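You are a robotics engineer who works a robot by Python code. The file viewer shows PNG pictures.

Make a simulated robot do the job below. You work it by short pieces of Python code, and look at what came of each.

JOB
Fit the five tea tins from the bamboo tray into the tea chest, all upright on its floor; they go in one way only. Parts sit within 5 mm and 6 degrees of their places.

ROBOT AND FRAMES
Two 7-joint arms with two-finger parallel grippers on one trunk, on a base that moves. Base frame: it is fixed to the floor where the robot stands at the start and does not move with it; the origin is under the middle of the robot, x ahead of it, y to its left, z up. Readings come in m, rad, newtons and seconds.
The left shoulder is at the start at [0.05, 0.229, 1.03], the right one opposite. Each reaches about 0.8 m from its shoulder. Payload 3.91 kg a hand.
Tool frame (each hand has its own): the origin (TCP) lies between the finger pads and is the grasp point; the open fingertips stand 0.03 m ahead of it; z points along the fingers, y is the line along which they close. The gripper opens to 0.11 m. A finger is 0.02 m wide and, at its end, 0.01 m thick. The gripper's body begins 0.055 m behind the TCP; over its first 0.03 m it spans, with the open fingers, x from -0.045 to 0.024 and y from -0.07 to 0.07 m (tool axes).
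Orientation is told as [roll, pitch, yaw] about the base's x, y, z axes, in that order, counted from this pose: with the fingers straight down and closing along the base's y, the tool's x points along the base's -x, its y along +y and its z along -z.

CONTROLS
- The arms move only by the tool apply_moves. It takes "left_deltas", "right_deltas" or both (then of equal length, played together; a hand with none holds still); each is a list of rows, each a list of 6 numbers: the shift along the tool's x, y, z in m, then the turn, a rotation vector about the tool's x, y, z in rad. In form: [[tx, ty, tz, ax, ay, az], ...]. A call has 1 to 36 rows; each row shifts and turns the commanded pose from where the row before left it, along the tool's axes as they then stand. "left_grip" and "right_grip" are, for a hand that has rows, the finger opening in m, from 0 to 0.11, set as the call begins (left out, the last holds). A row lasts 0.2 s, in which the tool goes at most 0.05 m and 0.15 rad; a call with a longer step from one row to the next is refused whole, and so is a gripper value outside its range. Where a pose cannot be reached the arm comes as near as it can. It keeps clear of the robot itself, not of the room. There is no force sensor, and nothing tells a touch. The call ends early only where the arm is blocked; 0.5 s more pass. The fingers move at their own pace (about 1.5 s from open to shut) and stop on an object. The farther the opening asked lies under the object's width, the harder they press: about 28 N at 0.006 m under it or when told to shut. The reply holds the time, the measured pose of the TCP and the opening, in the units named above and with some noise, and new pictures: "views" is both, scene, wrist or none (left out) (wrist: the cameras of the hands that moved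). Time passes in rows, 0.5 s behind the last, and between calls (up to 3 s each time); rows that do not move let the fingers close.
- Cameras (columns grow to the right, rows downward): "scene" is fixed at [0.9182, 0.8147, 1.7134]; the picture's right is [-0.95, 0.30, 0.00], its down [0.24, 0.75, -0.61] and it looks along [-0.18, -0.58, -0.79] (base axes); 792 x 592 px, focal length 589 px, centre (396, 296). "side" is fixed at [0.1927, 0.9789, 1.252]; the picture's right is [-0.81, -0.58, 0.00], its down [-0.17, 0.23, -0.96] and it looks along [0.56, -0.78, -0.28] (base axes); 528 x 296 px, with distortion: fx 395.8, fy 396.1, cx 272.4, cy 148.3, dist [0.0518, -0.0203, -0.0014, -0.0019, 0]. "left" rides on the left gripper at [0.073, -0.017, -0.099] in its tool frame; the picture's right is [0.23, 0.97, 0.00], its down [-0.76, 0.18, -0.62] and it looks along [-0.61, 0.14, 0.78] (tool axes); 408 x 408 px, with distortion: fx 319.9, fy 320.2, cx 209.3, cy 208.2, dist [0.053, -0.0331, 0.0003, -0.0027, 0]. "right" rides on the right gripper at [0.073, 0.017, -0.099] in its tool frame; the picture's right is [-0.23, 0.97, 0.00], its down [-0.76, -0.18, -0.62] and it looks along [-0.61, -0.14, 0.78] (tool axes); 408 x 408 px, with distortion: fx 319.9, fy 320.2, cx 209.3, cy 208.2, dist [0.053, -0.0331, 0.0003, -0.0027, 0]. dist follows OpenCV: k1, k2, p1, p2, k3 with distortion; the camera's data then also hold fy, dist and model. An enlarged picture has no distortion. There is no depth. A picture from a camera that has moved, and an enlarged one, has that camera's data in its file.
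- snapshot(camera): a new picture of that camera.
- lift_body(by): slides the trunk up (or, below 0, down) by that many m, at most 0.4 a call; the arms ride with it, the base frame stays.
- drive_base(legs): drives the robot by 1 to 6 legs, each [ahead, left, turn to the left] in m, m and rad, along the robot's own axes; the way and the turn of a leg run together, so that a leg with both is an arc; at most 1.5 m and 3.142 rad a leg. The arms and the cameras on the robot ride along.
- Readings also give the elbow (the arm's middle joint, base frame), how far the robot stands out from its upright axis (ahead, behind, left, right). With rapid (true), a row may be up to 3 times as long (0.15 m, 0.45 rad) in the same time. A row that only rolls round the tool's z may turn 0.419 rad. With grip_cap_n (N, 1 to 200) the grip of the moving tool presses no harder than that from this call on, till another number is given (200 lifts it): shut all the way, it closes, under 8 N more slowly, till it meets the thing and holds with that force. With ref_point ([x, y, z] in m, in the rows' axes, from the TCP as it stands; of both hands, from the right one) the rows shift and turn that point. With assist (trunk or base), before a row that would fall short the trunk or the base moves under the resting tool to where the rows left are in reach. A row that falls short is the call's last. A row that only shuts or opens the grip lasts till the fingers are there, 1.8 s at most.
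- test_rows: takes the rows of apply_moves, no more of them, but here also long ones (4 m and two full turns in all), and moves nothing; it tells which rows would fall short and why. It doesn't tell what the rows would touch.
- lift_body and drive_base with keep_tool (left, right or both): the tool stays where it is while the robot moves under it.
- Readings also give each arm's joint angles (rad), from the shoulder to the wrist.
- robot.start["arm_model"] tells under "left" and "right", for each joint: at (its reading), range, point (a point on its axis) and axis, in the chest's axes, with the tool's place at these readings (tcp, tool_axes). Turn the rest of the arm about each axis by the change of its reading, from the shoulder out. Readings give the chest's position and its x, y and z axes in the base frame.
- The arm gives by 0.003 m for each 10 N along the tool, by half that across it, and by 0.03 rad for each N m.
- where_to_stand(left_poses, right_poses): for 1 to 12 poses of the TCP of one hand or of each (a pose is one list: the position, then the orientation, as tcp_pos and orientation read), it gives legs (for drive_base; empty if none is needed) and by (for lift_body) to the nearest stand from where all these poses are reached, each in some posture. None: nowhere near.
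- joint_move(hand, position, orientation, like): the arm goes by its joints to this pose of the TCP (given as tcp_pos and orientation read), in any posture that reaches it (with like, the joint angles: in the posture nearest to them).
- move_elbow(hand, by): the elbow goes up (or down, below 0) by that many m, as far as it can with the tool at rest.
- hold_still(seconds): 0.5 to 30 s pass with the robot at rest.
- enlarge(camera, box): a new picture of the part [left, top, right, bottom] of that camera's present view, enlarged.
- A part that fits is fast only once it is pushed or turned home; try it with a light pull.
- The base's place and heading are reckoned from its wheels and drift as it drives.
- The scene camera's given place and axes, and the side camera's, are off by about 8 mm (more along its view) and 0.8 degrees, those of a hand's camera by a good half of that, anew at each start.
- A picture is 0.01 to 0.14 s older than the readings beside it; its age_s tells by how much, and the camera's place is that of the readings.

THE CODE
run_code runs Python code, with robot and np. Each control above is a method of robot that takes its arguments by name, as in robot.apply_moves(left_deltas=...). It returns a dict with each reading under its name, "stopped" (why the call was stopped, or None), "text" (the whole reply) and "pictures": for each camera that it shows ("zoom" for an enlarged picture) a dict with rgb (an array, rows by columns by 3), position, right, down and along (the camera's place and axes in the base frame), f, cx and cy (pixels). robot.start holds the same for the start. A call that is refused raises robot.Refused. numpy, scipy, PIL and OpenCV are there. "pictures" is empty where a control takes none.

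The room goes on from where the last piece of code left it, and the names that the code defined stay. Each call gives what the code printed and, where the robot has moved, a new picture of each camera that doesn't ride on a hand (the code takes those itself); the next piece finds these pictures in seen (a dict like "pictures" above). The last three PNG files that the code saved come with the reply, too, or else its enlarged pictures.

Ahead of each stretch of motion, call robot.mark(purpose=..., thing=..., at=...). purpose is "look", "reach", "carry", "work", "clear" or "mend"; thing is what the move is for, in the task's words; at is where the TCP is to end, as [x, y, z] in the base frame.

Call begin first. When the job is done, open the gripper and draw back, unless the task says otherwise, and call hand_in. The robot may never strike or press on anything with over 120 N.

Request:
begin()

```text
The code runs in /workdir/runs/start0.
t: 0.0
left_tcp_pos: [0.3484, 0.2283, 1.0737]
left_orientation: [0.0, 0.0, 0.001]
left_width: 0.1101
left_joint angles: [-0.283, 2.377, 0.77, 1.932, 2.405, -1.569, 0.796]
left_elbow: [0.1302, 0.4324, 1.2505]
right_tcp_pos: [0.3497, -0.0466, 1.1378]
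right_orientation: [-0.001, 0.001, 0.0]
right_width: 0.1101
right_joint angles: [2.114, 0.325, -1.251, 1.569, -1.0, 2.011, -1.679]
right_elbow: [0.3051, -0.311, 1.1911]
trunk travel left (down, up): [-0.25, 0.253]
robot x, y, heading: [0.0013, -0.0003, -0.0]
stands out: [0.397, 0.295, 0.507, 0.376]
chest position: [0.0001, -0.0004, 1.0307]
chest axes: [[1.0, 0.0, 0.0], [0.0, 1.0, 0.0], [0.0, 0.0, 1.0]]
at 0 s; pictures: scene, side
```

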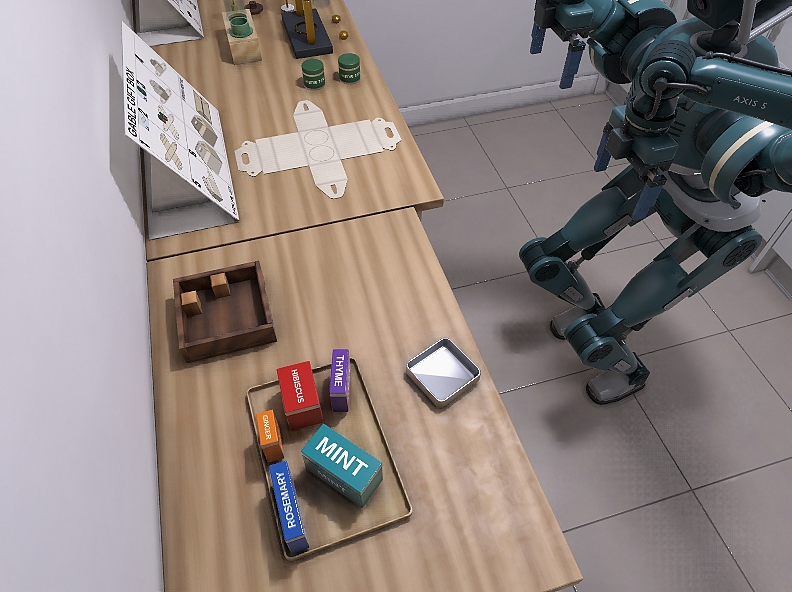

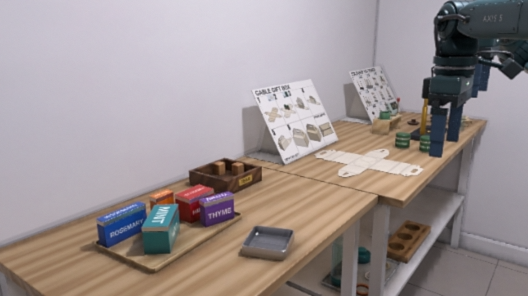

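```python
import pickle, json
from PIL import Image
print(robot.start.keys())
print(robot.start['arm_model'])
for k,v in robot.start['pictures'].items():
    print(k,{a:(b if a!='rgb' else b.shape) for a,b in v.items()})
z1=robot.enlarge(camera='scene',box=[160,245,292,377])
z2=robot.enlarge(camera='scene',box=[235,335,425,570])
z3=robot.enlarge(camera='side',box=[85,150,275,280])
for z in (z1,z2,z3):
    print({a:(b if a!='rgb' else b.shape) for a,b in z['pictures']['zoom'].items()})
print(z1['text'])
```

```text
dict_keys(['stopped', 'text', 't', 'left_tcp_pos', 'left_orientation', 'left_width', 'left_joint angles', 'left_elbow', 'right_tcp_pos', 'right_orientation', 'right_width', 'right_joint angles', 'right_elbow', 'trunk travel left (down, up)', 'robot x, y, heading', 'stands out', 'chest position', 'chest axes', 'pictures', 'arm_model'])
{'left': {'at': [-0.28292, 2.37801, 0.76917, 1.93278, 2.40576, -1.56975, 0.79639], 'range': [[-1.15192, 2.96706], [-0.40143, 2.56563], [-2.56563, 2.56563], [0.03491, 2.51327], [-2.86234, 2.86234], [-2.00713, 2.00713], [-3.00197, 3.00197]], 'point': [[0.05, 0.1646, 0.0], [0.05, 0.229, 0.0], [0.0687, 0.2933, 0.0645], [0.129, 0.4333, 0.2203], [0.2057, 0.3741, 0.235], [0.3484, 0.2283, 0.2347], [0.3484, 0.2283, 0.1797]], 'axis': [[0.0, -1.0, 0.0], [0.9603, 0.0, -0.2791], [-0.2016, -0.6915, -0.6936], [0.5293, 0.5189, -0.6712], [-0.6994, 0.7147, 0.0011], [-0.7148, -0.6994, 0.0], [0.0, 0.0, 1.0]], 'slides': [False, False, False, False, False, False, False], 'tcp': [0.3484, 0.2283, 0.0447], 'tool_axes': [[-1.0, -0.0002, 0.0], [-0.0002, 1.0, 0.0], [0.0, 0.0, -1.0]]}, 'right': {'at': [2.11342, 0.3255, -1.25175, 1.56992, -1.00007, 2.00992, -1.67936], 'range': [[-1.15192, 2.96706], [-0.40143, 2.56563], [-2.56563, 2.56563], [0.03491, 2.51327],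 [-2.86234, 2.86234], [-2.00713, 2.00713], [-3.00197, 3.00197]], 'point': [[0.05, -0.1646, 0.0], [0.05, -0.229, 0.0], [0.1255, -0.2587, 0.0455], [0.3035, -0.3101, 0.1602], [0.3292, -0.2302, 0.2108], [0.3494, -0.0467, 0.2977], [0.3494, -0.0467, 0.2427]], 'axis': [[0.0, -1.0, 0.0], [0.5164, 0.0, -0.8564], [0.8114, -0.3198, 0.4892], [-0.5762, -0.2973, 0.7613], [0.0988, 0.8994, 0.4259], [-0.994, 0.1092, 0.0], [0.0001, 0.0008, -1.0]], 'slides': [False, False, False, False, False, False, False], 'tcp': [0.3494, -0.0466, 0.1077], 'tool_axes': [[-1.0, 0.0008, -0.0001], [0.0008, 1.0, 0.0008], [0.0001, 0.0008, -1.0]]}}
scene {'position': array([0.9182, 0.8147, 1.7134]), 'right': array([-0.9534,  0.3017,  0.    ]), 'down': array([ 0.2384,  0.7533, -0.6129]), 'along': array([-0.1849, -0.5844, -0.7901]), 'f': 589.3, 'cx': 396.0, 'cy': 296.0, 'age_s': 0.097, 'rgb': (592, 792, 3)}
right {'position': array([ 0.2751, -0.0293,  1.2376]), 'right': array([2.283e-01, 9.736e-01, 4.000e-04]), 'down': array([ 0.7611, -0.1788,  0.6234]), 'along': array([ 0.6071, -0.1421, -0.7818]), 'f': 319.9, 'cx': 209.3, 'cy': 208.2, 'fy': 320.2, 'dist': array([ 0.053 , -0.0331,  0.0003, -0.0027,  0.    ]), 'model': 'radial', 'age_s': 0.03, 'rgb': (408, 408, 3)}
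left {'position': array([0.2755, 0.2095, 1.1735]), 'right': array([-2.280e-01,  9.737e-01, -9.000e-04]), 'down': array([0.7623, 0.179 , 0.622 ]), 'along': array([ 0.6058,  0.1411, -0.7831]), 'f': 319.9, 'cx': 209.3, 'cy': 208.2, 'fy': 320.2, 'dist': array([ 0.053 , -0.0331,  0.0003, -0.0027,  0.    ]), 'model': 'radial', 'age_s': 0.043, 'rgb': (408, 408, 3)}
side {'position': array([0.1927, 0.9789, 1.252 ]), 'right': array([-0.8136, -0.5814,  0.    ]), 'down': array([-0.1651,  0.2311, -0.9588]), 'along': array([ 0.5574, -0.7801, -0.284 ]), 'f': 395.8, 'cx': 272.4, 'cy': 148.3, 'fy': 396.1, 'dist': array([ 0.0518, -0.0203, -0.0014, -0.0019,  0.    ]), 'model': 'radial', 'age_s': 0.066, 'rgb': (296, 528, 3)}
{'position': array([0.9182, 0.8147, 1.7134]), 'right': array([-0.9534,  0.3017,  0.    ]), 'down': array([ 0.2384,  0.7533, -0.6129]), 'along': array([-0.1849, -0.5844, -0.7901]), 'f': 2642.9, 'cx': 1158.4, 'cy': 228.7, 'age_s': 0.097, 'rgb': (592, 792, 3)}
{'position': array([0.9182, 0.8147, 1.7134]), 'right': array([-0.9534,  0.3017,  0.    ]), 'down': array([ 0.2384,  0.7533, -0.6129]), 'along': array([-0.1849, -0.5844, -0.7901]), 'f': 1484.5, 'cx': 562.3, 'cy': -98.2, 'age_s': 0.097, 'rgb': (592, 792, 3)}
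{'position': array([0.1927, 0.9789, 1.252 ]), 'right': array([-0.8136, -0.5814,  0.    ]), 'down': array([-0.1651,  0.2311, -0.9588]), 'along': array([ 0.5574, -0.7801, -0.284 ]), 'f': 906.1, 'cx': 472.6, 'cy': -4.0, 'age_s': 0.066, 'rgb': (296, 528, 3)}
4.48 times; it has an f, cx and cy of its own
at 0 s; pictures: 002_zoom.png, 003_zoom.png, 004_zoom.png
```

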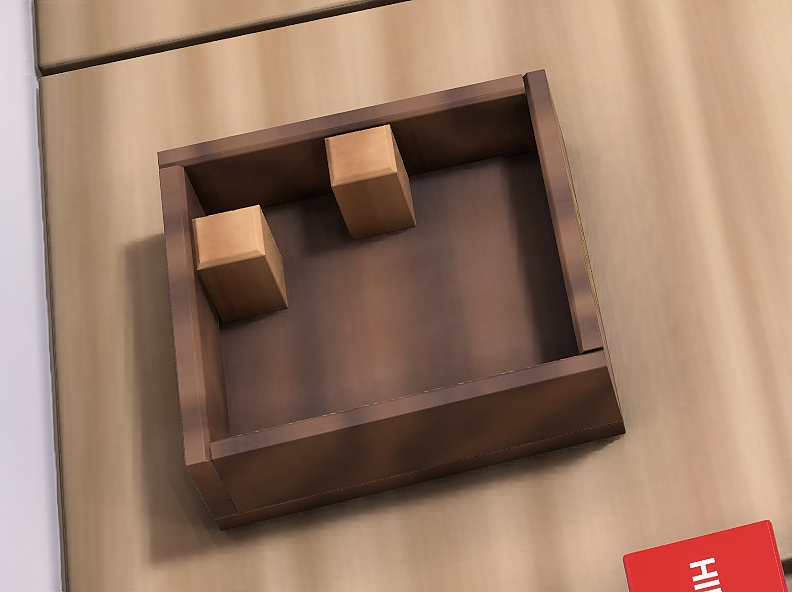

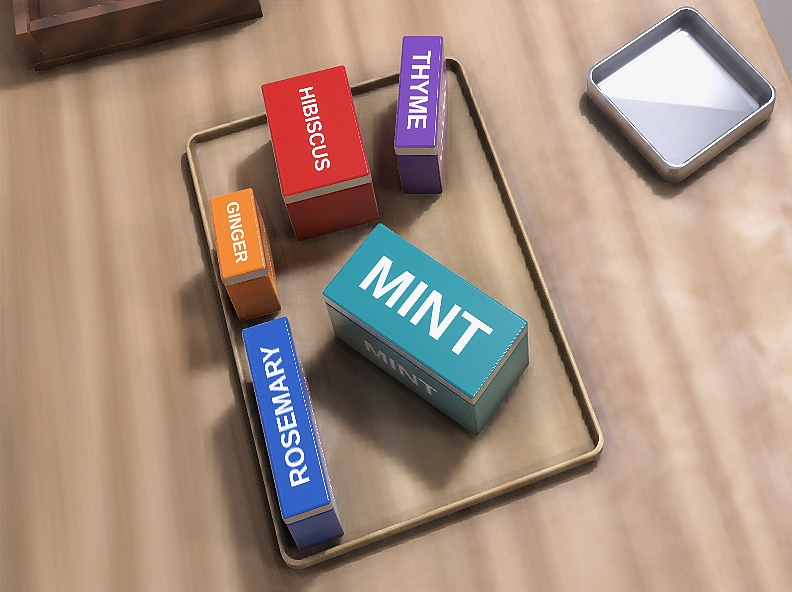

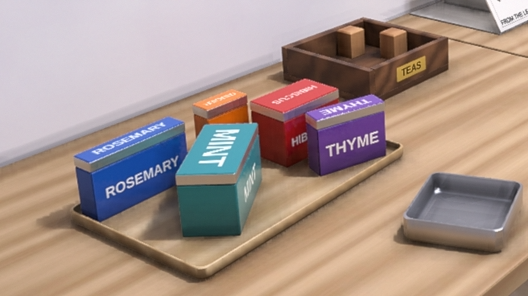

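```python
import cv2
def zoom(cam,box):
    return robot.enlarge(camera=cam,box=box)['pictures']['zoom']
def ray(p,u,v):
    if 'dist' in p and p.get('dist') is not None:
        K=np.array([[p['f'],0,p['cx']],[0,p.get('fy',p['f']),p['cy']],[0,0,1]])
        x,y=cv2.undistortPoints(np.array([[[u,v]]],float),K,np.array(p['dist'],float))[0,0]
    else:
        x=(u-p['cx'])/p['f'];y=(v-p['cy'])/p.get('fy',p['f'])
    d=x*np.array(p['right'])+y*np.array(p['down'])+np.array(p['along'])
    return np.array(p['position']),d/np.linalg.norm(d)
def onz(p,u,v,z):
    o,d=ray(p,u,v);return o+d*(z-o[2])/d[2]
def tri(obs):
    A=np.zeros((3,3));b=np.zeros(3);rs=[]
    for p,u,v in obs:
        o,d=ray(p,u,v);M=np.eye(3)-np.outer(d,d);A+=M;b+=M@o;rs.append((o,M))
    X=np.linalg.solve(A,b)
    return X,[round(float(np.linalg.norm(M@(X-o))),4) for o,M in rs]
def proj(p,X):
    X=np.atleast_2d(X)-np.array(p['position'])
    x=X@np.array(p['right']);y=X@np.array(p['down']);z=X@np.array(p['along'])
    x=x/z;y=y/z
    if 'dist' in p and p.get('dist') is not None:
        k1,k2,p1,p2,k3=p['dist'];r2=x*x+y*y;k=1+k1*r2+k2*r2*r2+k3*r2**3
        x,y=x*k+2*p1*x*y+p2*(r2+2*x*x),y*k+p1*(r2+2*y*y)+2*p2*x*y
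    return np.c_[p['cx']+p['f']*x,p['cy']+p.get('fy',p['f'])*y]
Z1=z1['pictures']['zoom'];Z2=z2['pictures']['zoom'];Z3=z3['pictures']['zoom']
S1=zoom('side',[180,150,268,200])
S2=zoom('side',[150,180,240,232])
S3=zoom('side',[92,196,192,260])
def save(p,name,s=1):
    im=Image.fromarray(p['rgb'])
    if s!=1: im=im.resize((int(im.width*s),int(im.height*s)),Image.BICUBIC)
    im.save(name)
save(S1,'a.png',2);save(S2,'b.png',2);save(S3,'c.png',2)
```

```text
at 0 s; pictures: a.png, b.png, c.png
```

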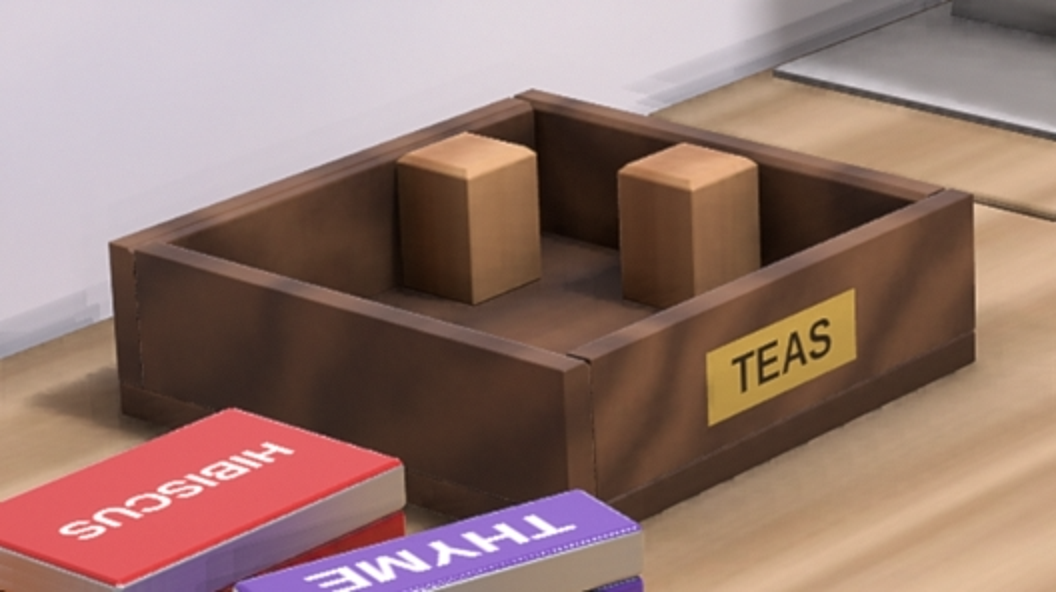

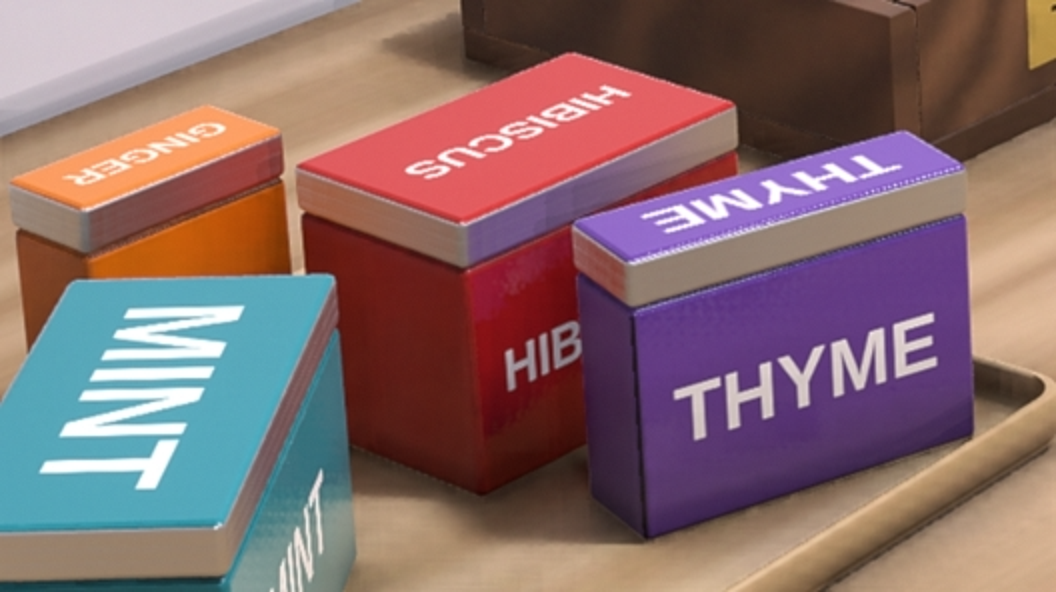

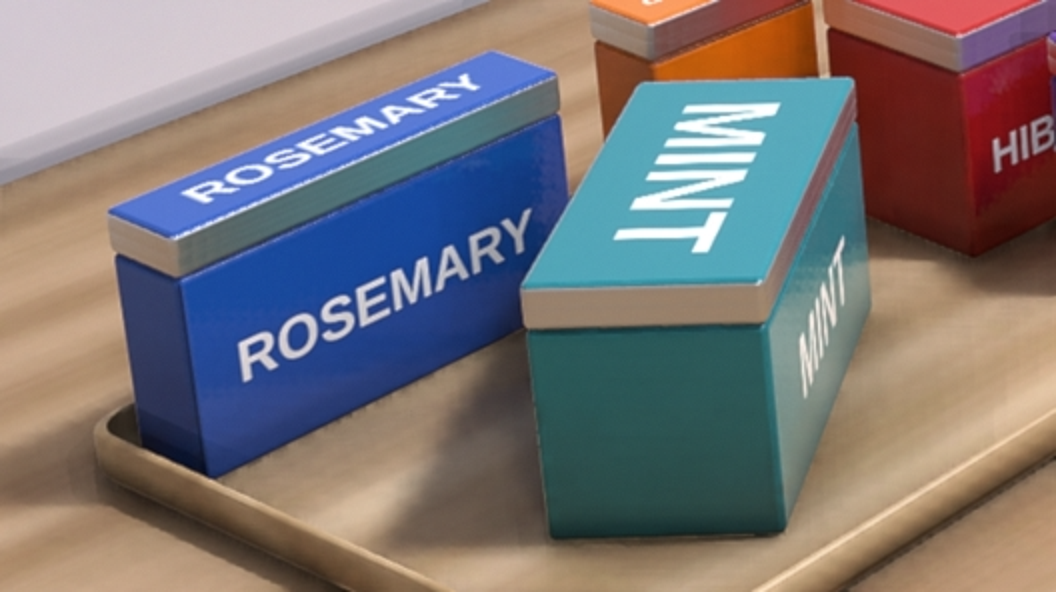

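```python
T1=zoom('scene',[245,340,377,439])
T2=zoom('scene',[255,405,407,519])
T3=zoom('scene',[225,455,377,569])
save(T1,'a.png',1.5);save(T2,'b.png',1.5);save(T3,'c.png',1.5)
```

```text
at 0 s; pictures: a.png, b.png, c.png
```

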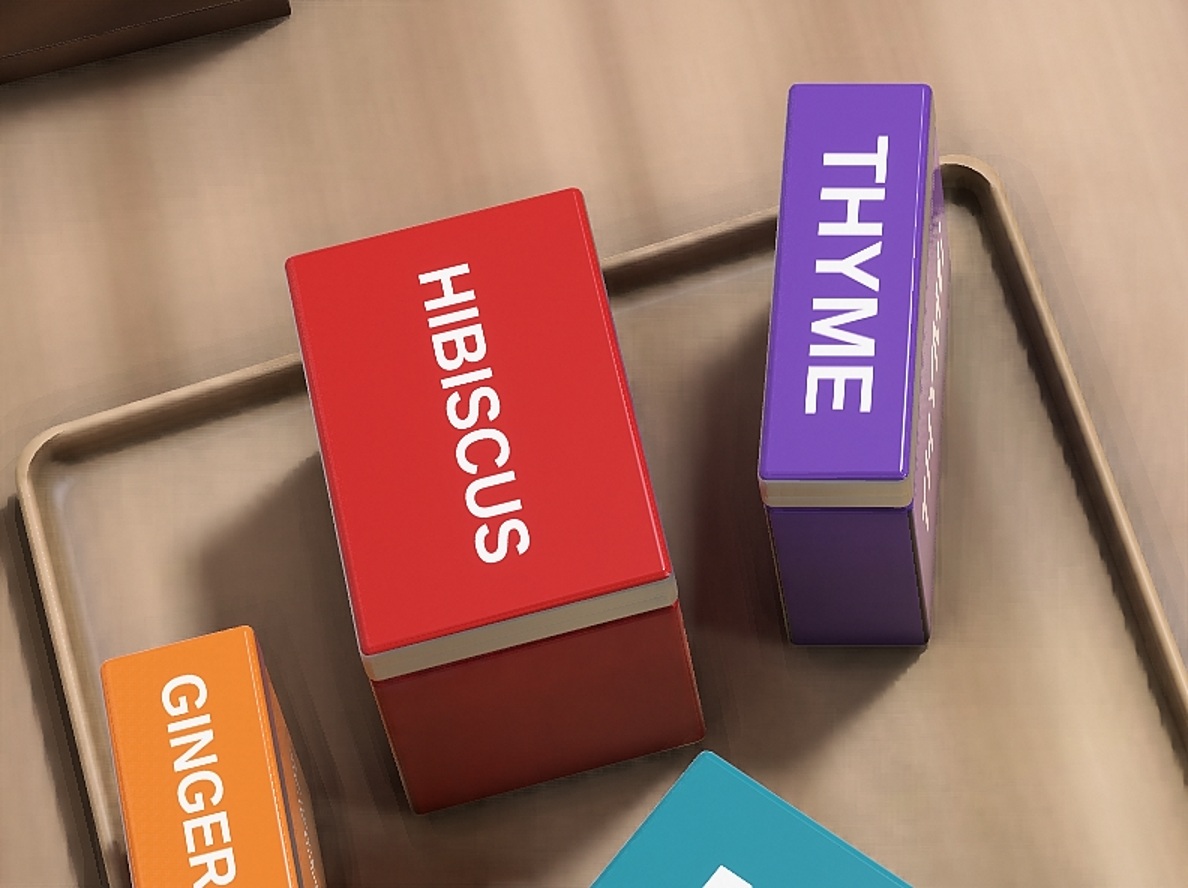

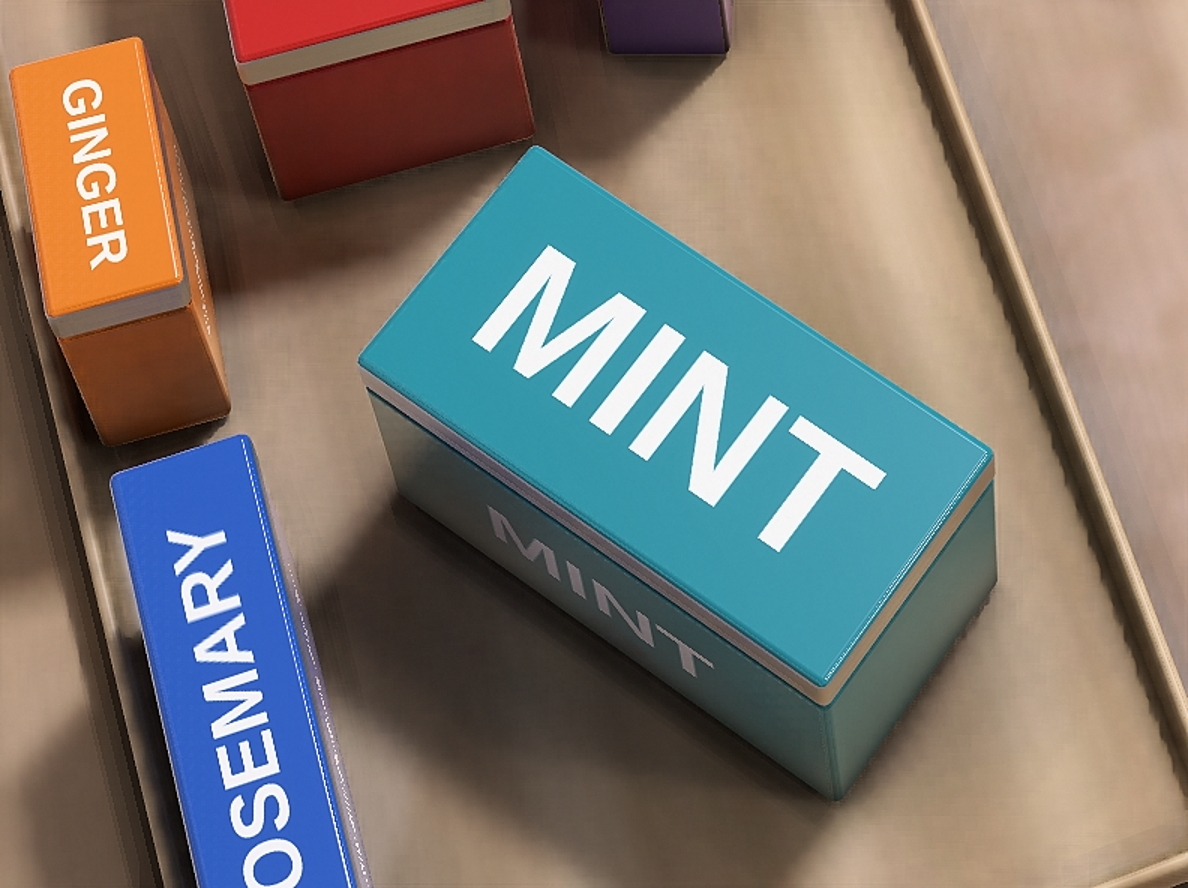

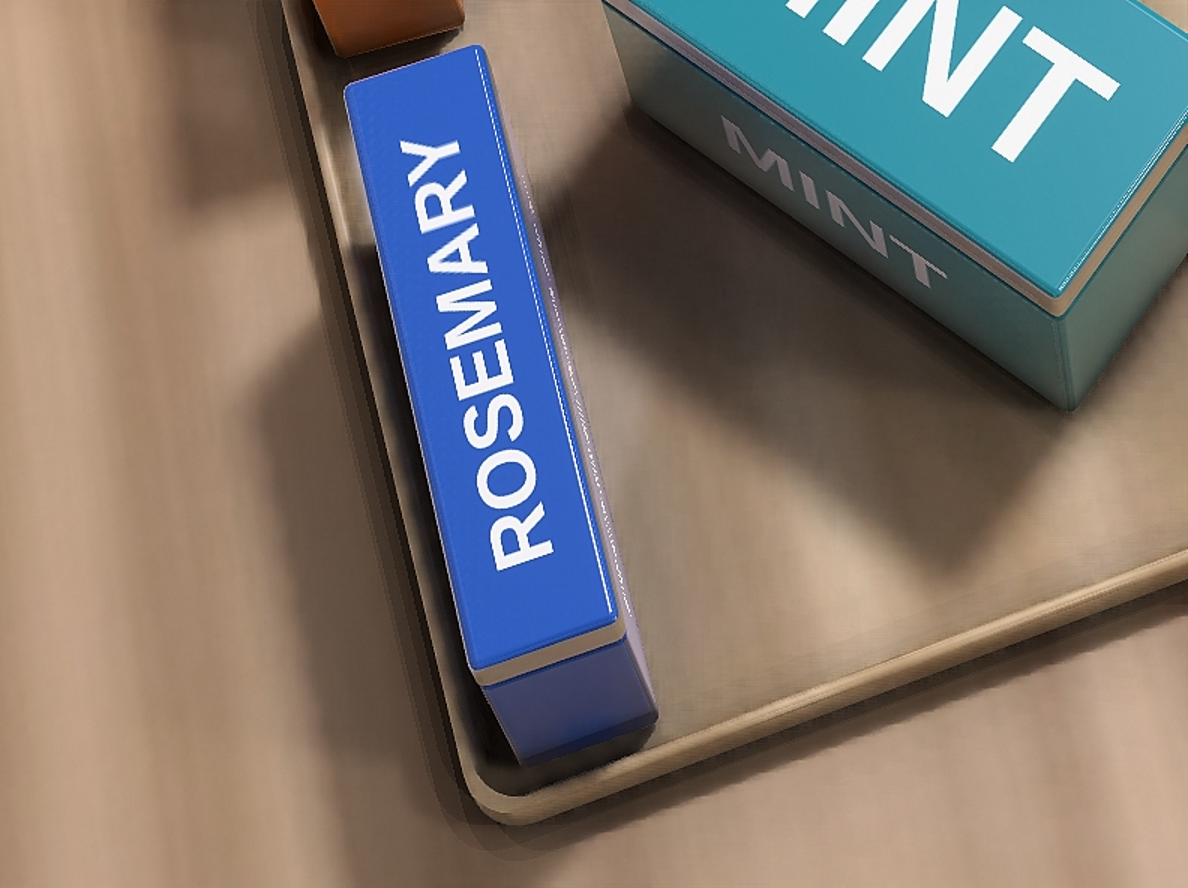

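```python
def o(p,s,u,v): return (p,u/s,v/s)
pts={
'hib':[(o(T1,1.5,285,260),o(S2,2,573,52)),(o(T1,1.5,580,186),o(S2,2,737,103)),(o(T1,1.5,671,574),o(S2,2,464,224)),(o(T1,1.5,361,655),o(S2,2,296,165))],
'thy':[(o(T1,1.5,789,84),o(S2,2,905,129)),(o(T1,1.5,932,84),o(S2,2,966,167)),(o(T1,1.5,909,479),o(S2,2,630,264)),(o(T1,1.5,759,478),o(S2,2,572,220))],
'gin':[(o(T2,1.5,9,68),o(S2,2,212,104)),(o(T2,1.5,141,36),o(S2,2,281,130)),(o(T2,1.5,184,281),o(S2,2,82,212)),(o(T2,1.5,47,317),o(S2,2,9,181))],
'ros':[(o(T3,1.5,344,87),o(S3,2,495,50)),(o(T3,1.5,483,43),o(S3,2,558,74)),(o(T3,1.5,619,622),o(S3,2,173,240)),(o(T3,1.5,472,670),o(S3,2,107,211))],
'min':[(o(T2,1.5,357,362),o(S3,2,638,82)),(o(T2,1.5,535,144),o(S3,2,855,77)),(o(T2,1.5,994,452),o(S3,2,765,285)),(o(T2,1.5,826,688),o(S3,2,520,290))],
'chest':[(o(Z1,1,158,152),o(S1,2,530,89)),(o(Z1,1,545,69),o(S1,2,973,194)),(o(Z1,1,607,366),o(S1,2,565,371)),(o(Z1,1,186,464),o(S1,2,108,243))],
'bot':[(o(T1,1.5,706,740),o(S2,2,483,494)),(o(T1,1.5,929,645),o(S2,2,647,540)),(o(T2,1.5,836,802),o(S3,2,551,539)),(o(T2,1.5,997,583),o(S3,2,785,533)),(o(T3,1.5,659,720),o(S3,2,213,477)),(o(Z1,1,221,530),o(S1,2,123,414))],
}
P={}
for k,l in pts.items():
    P[k]=[]
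    for ob in l:
        X,r=tri(ob);P[k].append(X);print(k,X.round(4),r)
    P[k]=np.array(P[k])
    if k!='bot': print('  sides',np.linalg.norm(P[k]-np.roll(P[k],-1,0),axis=1).round(4),'c',P[k].mean(0).round(4))
```

```text
hib [0.9564 0.2595 0.8424] [0.0003, 0.0003]
hib [0.8995 0.2613 0.8433] [0.0006, 0.0006]
hib [0.9015 0.3466 0.8424] [0.0005, 0.0005]
hib [0.9585 0.3452 0.8419] [0.0004, 0.0004]
  sides [0.0569 0.0854 0.0571 0.0857] c [0.929  0.3032 0.8425]
thy [0.8558 0.2511 0.8438] [0.0005, 0.0005]
thy [0.8293 0.2597 0.8439] [0.0007, 0.0007]
thy [0.8552 0.3413 0.843 ] [0.0006, 0.0006]
thy [0.8816 0.3329 0.8435] [0.0005, 0.0005]
  sides [0.0278 0.0856 0.0276 0.0858] c [0.8555 0.2962 0.8436]
gin [1.0037 0.3318 0.8415] [0.0002, 0.0002]
gin [0.9763 0.3338 0.8425] [0.0007, 0.0007]
gin [0.9779 0.39   0.8414] [0.0008, 0.0008]
gin [1.0054 0.3889 0.8414] [0.0004, 0.0004]
  sides [0.0275 0.0562 0.0275 0.0571] c [0.9908 0.3611 0.8417]
ros [0.999  0.4253 0.8413] [0.0001, 0.0001]
ros [0.9714 0.4253 0.8418] [0.0005, 0.0005]
ros [0.9688 0.5407 0.841 ] [0.0001, 0.0001]
ros [0.9961 0.5411 0.8411] [0.0001, 0.0001]
  sides [0.0276 0.1155 0.0273 0.1158] c [0.9838 0.4831 0.8413]
min [0.948  0.4176 0.8428] [0.0004, 0.0004]
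min [0.9033 0.3823 0.8429] [0.0003, 0.0003]
min [0.8322 0.4734 0.842 ] [0.0003, 0.0003]
min [0.8763 0.5089 0.8426] [0.0006, 0.0006]
  sides [0.0569 0.1155 0.0566 0.116 ] c [0.89   0.4455 0.8426]
chest [ 1.1143 -0.0176  0.8196] [0.0013, 0.0013]
chest [ 0.9447 -0.0135  0.8213] [0.0009, 0.0009]
chest [0.9471 0.1547 0.8207] [0.0005, 0.0005]
chest [1.1168 0.1505 0.8188] [0.0012, 0.0012]
  sides [0.1697 0.1682 0.1697 0.1681] c [1.0307 0.0685 0.8201]
bot [0.9015 0.3468 0.7757] [0.0001, 0.0001]
bot [0.8556 0.3406 0.7757] [0.0002, 0.0002]
bot [0.8771 0.5075 0.775 ] [0.0, 0.0]
bot [0.8329 0.4738 0.7753] [0.0004, 0.0004]
bot [0.9687 0.5395 0.7752] [0.001, 0.001]
bot [1.1168 0.1497 0.768 ] [0.0006, 0.0006]
at 0 s; pictures: none, as the robot has not moved
```

```python
pp={'A':[(o(Z1,1,260,205),o(S1,2,537,153)),(o(Z1,1,267,255),o(S1,2,469,180)),(o(Z1,1,197,269),o(S1,2,398,160)),(o(Z1,1,288,307),o(S1,2,474,304))],
'B':[(o(Z1,1,390,124),o(S1,2,757,165)),(o(Z1,1,398,173),o(S1,2,692,191)),(o(Z1,1,331,186),o(S1,2,618,170))],
'inner':[(o(Z1,1,184,166),o(S1,2,533,110)),(o(Z1,1,526,92),o(S1,2,917,200)),(o(Z1,1,584,353),o(S1,2,567,354)),(o(Z1,1,210,442),o(S1,2,166,243))]}
for k,l in pp.items():
    for ob in l:
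        X,r=tri(ob);print(k,X.round(4),r)
C1=zoom('scene',[160,255,292,354]);save(C1,'a.png',1.5)
C2=zoom('scene',[160,280,292,379]);save(C2,'b.png',1.5)
```

```text
A [1.0749 0.0237 0.8179] [0.0007, 0.0007]
A [1.0749 0.0522 0.8177] [0.0008, 0.0008]
A [1.104  0.0507 0.8176] [0.0008, 0.0008]
A [1.0758 0.0514 0.7796] [0.0008, 0.0008]
B [ 1.0155 -0.0045  0.8184] [0.001, 0.001]
B [1.0157 0.0243 0.8184] [0.0007, 0.0007]
B [1.0443 0.0231 0.8186] [0.0007, 0.0007]
inner [ 1.1047 -0.0082  0.8173] [0.0013, 0.0013]
inner [ 0.9552 -0.0022  0.8209] [0.0014, 0.0014]
inner [0.955  0.1452 0.8205] [0.0005, 0.0005]
inner [1.1066 0.1402 0.8172] [0.0, 0.0]
at 0 s; pictures: a.png, b.png
```

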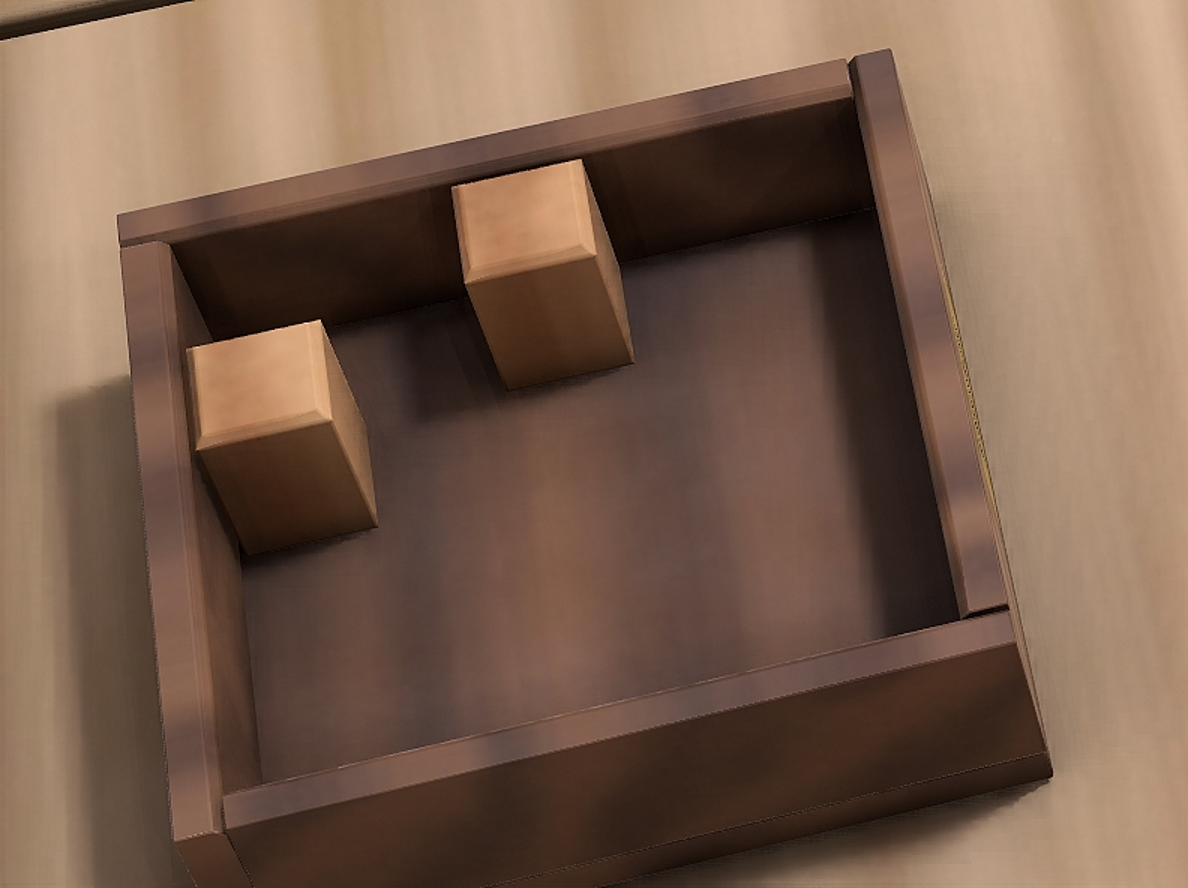

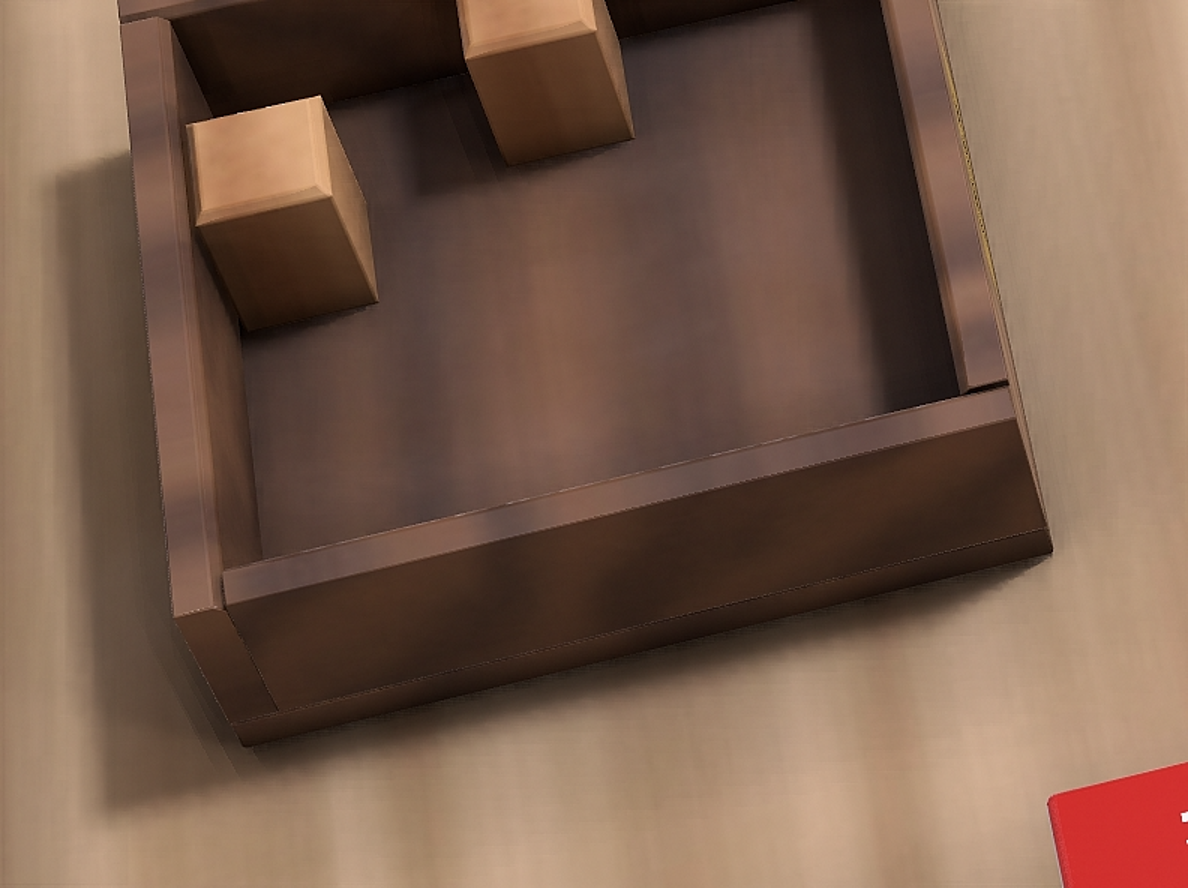

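```python
SC=robot.start['pictures']['scene'];SD=robot.start['pictures']['side']
for uv in [(415,207),(582,579),(443,200),(147,261),(163,590),(442,338),(481,373),(442,407),(405,370)]:
    print(uv,onz(SC,*uv,0.769).round(3))
R1=zoom('scene',[490,130,790,420]);save(R1,'a.png',1.5)
R2=zoom('side',[260,150,528,296]);save(R2,'b.png',2)
for yaw in (0,):
    poses=[[0.984,0.483,0.85,0,0,-1.57],[0.99,0.361,0.85,0,0,0],[1.09,0.10,0.85,0,0,0],[1.075,0.01,0.85,0,0,-1.57],[1.015,0.13,0.85,0,0,0],[0.855,0.296,0.85,0,0,-0.3]]
    r=robot.where_to_stand(left_poses=poses);print(r['text'])
    r=robot.where_to_stand(right_poses=poses);print(r['text'])
```

```text
(415, 207) [ 0.577 -0.117  0.769]
(582, 579) [0.595 0.704 0.769]
(443, 200) [ 0.508 -0.12   0.769]
(147, 261) [ 1.174 -0.133  0.769]
(163, 590) [1.186 0.532 0.769]
(442, 338) [0.644 0.24  0.769]
(481, 373) [0.602 0.335 0.769]
(442, 407) [0.695 0.378 0.769]
(405, 370) [0.734 0.286 0.769]
legs: [[0.3, 0.075, 0.0], [0.0, 0.0, -1.047]]
by: 0.0
legs: [[0.3, 0.15, 0.0], [0.0, 0.0, 1.571]]
by: 0.0
at 0 s; pictures: scene, side, a.png, b.png
```

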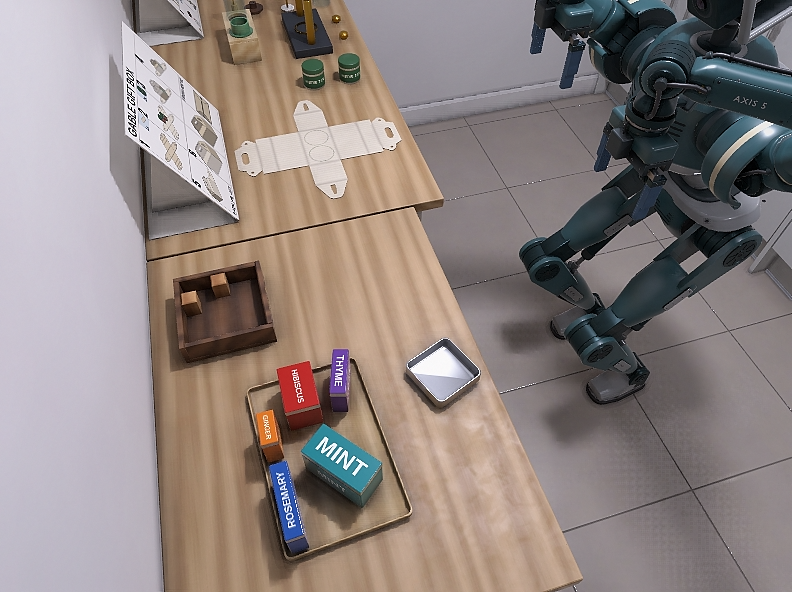

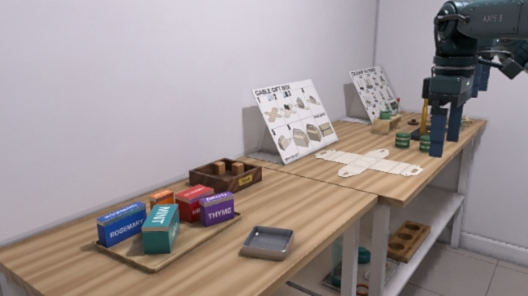

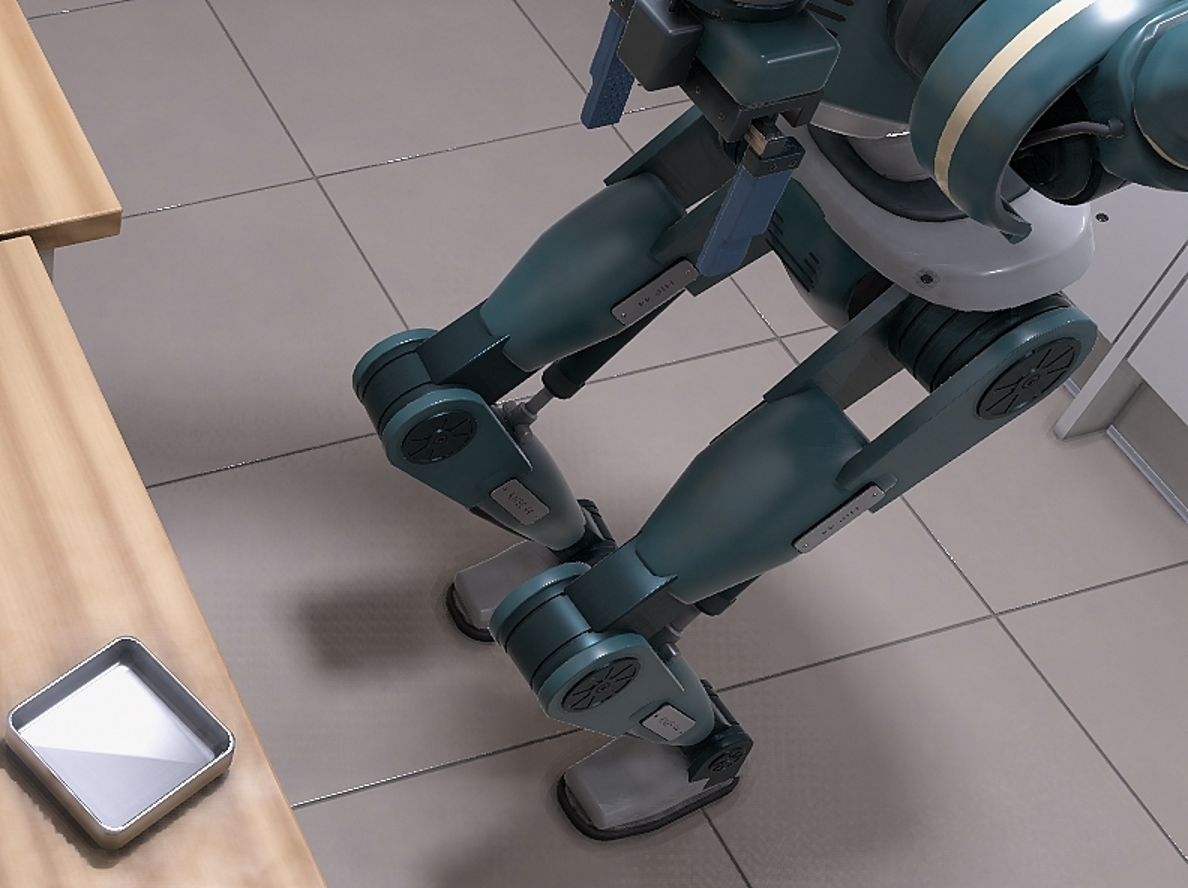

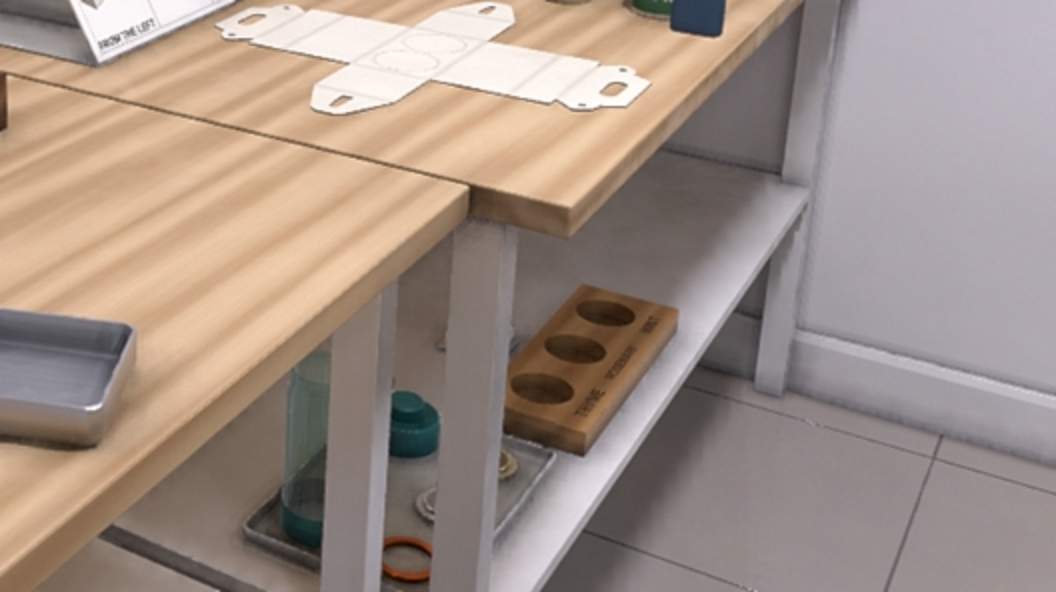

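```python
from scipy.spatial.transform import Rotation as Rot, Slerp
R0=np.diag([-1.,1,-1])
def Rz(a): return Rot.from_euler('z',a).as_matrix()
def Rori(e): return Rot.from_euler('xyz',e).as_matrix()@R0
def Ry_(yaw): return Rz(yaw)@R0
def rows_from(p,R,poses):
    rows=[]
    for q,Q in poses:
        rows.append(list(map(float,np.r_[R.T@(q-p),Rot.from_matrix(R.T@Q).as_rotvec()])))
        p,R=q,Q
    return rows
st=robot.start
D=np.radians
def test_stand(hand,base,seq):
    bx,by,h=base
    p=np.array(st[hand+'_tcp_pos']);R=Rori(st[hand+'_orientation'])
    poses=[(Rz(-h)@(np.array(s[:3])-[bx,by,0]),Ry_(D(s[3])-h)) for s in seq]
    rows=rows_from(p,R,poses)
    return robot.test_rows(**{hand+'_deltas':rows})
seqR=[[0.984,0.483,0.93,-90],[0.984,0.483,0.852,-90],[0.984,0.483,0.94,-90],[1.017,0.128,0.94,0],[1.017,0.128,0.856,0],[1.017,0.128,0.92,0],[0.929,0.303,0.92,-90],[0.929,0.303,0.852,-90],[1.045,0.068,0.94,-90],[1.045,0.068,0.856,-90],[0.915,0.414,0.852,-52],[0.985,0.015,0.856,-90],[0.99,0.361,0.852,0],[1.074,0.008,0.856,-90],[0.855,0.296,0.852,-18],[1.09,0.096,0.94,0],[1.09,0.096,0.856,0]]
for base in [(0.33,0.22,D(60)),(0.36,0.28,D(45))]:
    r=test_stand('right',base,seqR);print(base,r['text'])
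for base in [(0.32,0.2,D(-75)),(0.33,0.18,D(-60))]:
    r=test_stand('left',base,seqR);print(base,r['text'])
print(r.keys())
F1=zoom('scene',[580,120,690,230]);save(F1,'a.png',1.5)
F2=zoom('side',[410,80,490,165]);save(F2,'b.png',2)
```

```text
Traceback (most recent call last):
  File "code7", line 23, in <module>
    r=test_stand('right',base,seqR);print(base,r['text'])
  File "code7", line 20, in test_stand
    return robot.test_rows(**{hand+'_deltas':rows})
           ~~~~~~~~~~~~~~~^^^^^^^^^^^^^^^^^^^^^^^^^
Refused: row 17 goes too far
at 0 s; pictures: scene, side
```

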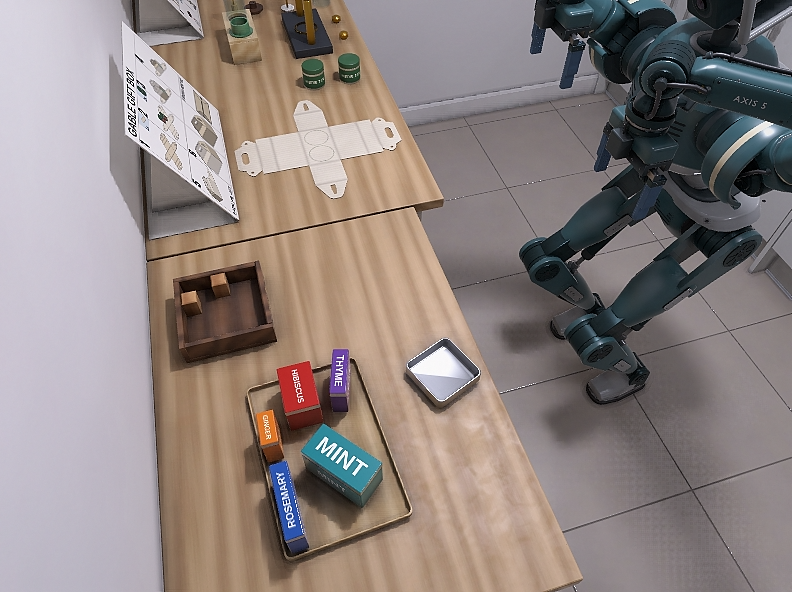

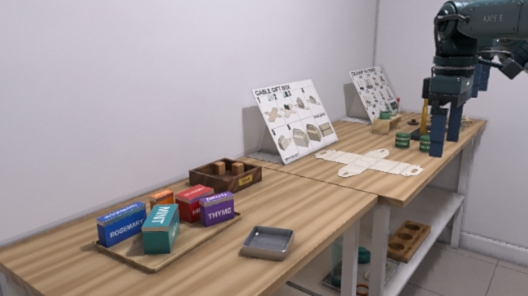

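```python
for base in [(0.33,0.22,D(60)),(0.36,0.28,D(45))]:
    for s in (seqR[:12],seqR[11:]):
        r=test_stand('right',base,s);print('R',base,r['text'])
for base in [(0.32,0.2,D(-75)),(0.33,0.18,D(-60))]:
    for s in (seqR[:12],seqR[11:]):
        r=test_stand('left',base,s);print('L',base,r['text'])
print(r.keys())
F1=zoom('scene',[580,120,690,230]);save(F1,'a.png',1.5)
F2=zoom('side',[410,80,490,165]);save(F2,'b.png',2)
```

```text
R (0.33, 0.22, np.float64(1.0471975511965976)) every row is in reach
R (0.33, 0.22, np.float64(1.0471975511965976)) right hand would fall short: row 1, 2 (row 1: joint 6 at its end (1 is at the shoulder); short by 0.371 m and 1.361 rad; another posture of the arm reaches the last pose; with assist the robot looks for a place from which the rows are in reach)
R (0.36, 0.28, np.float64(0.7853981633974483)) every row is in reach
R (0.36, 0.28, np.float64(0.7853981633974483)) every row is in reach
L (0.32, 0.2, np.float64(-1.3089969389957472)) left hand would fall short: row 11, 12 (row 11: joint 2, 6 at its end (1 is at the shoulder); short by 0.041 m and 0.07 rad; another posture of the arm reaches the last pose; with assist the robot looks for a place from which the rows are in reach)
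L (0.32, 0.2, np.float64(-1.3089969389957472)) every row is in reach
L (0.33, 0.18, np.float64(-1.0471975511965976)) every row is in reach
L (0.33, 0.18, np.float64(-1.0471975511965976)) every row is in reach
dict_keys(['stopped', 'text', 'every row is in reach', 'pictures'])
at 0 s; pictures: scene, side, a.png, b.png
```

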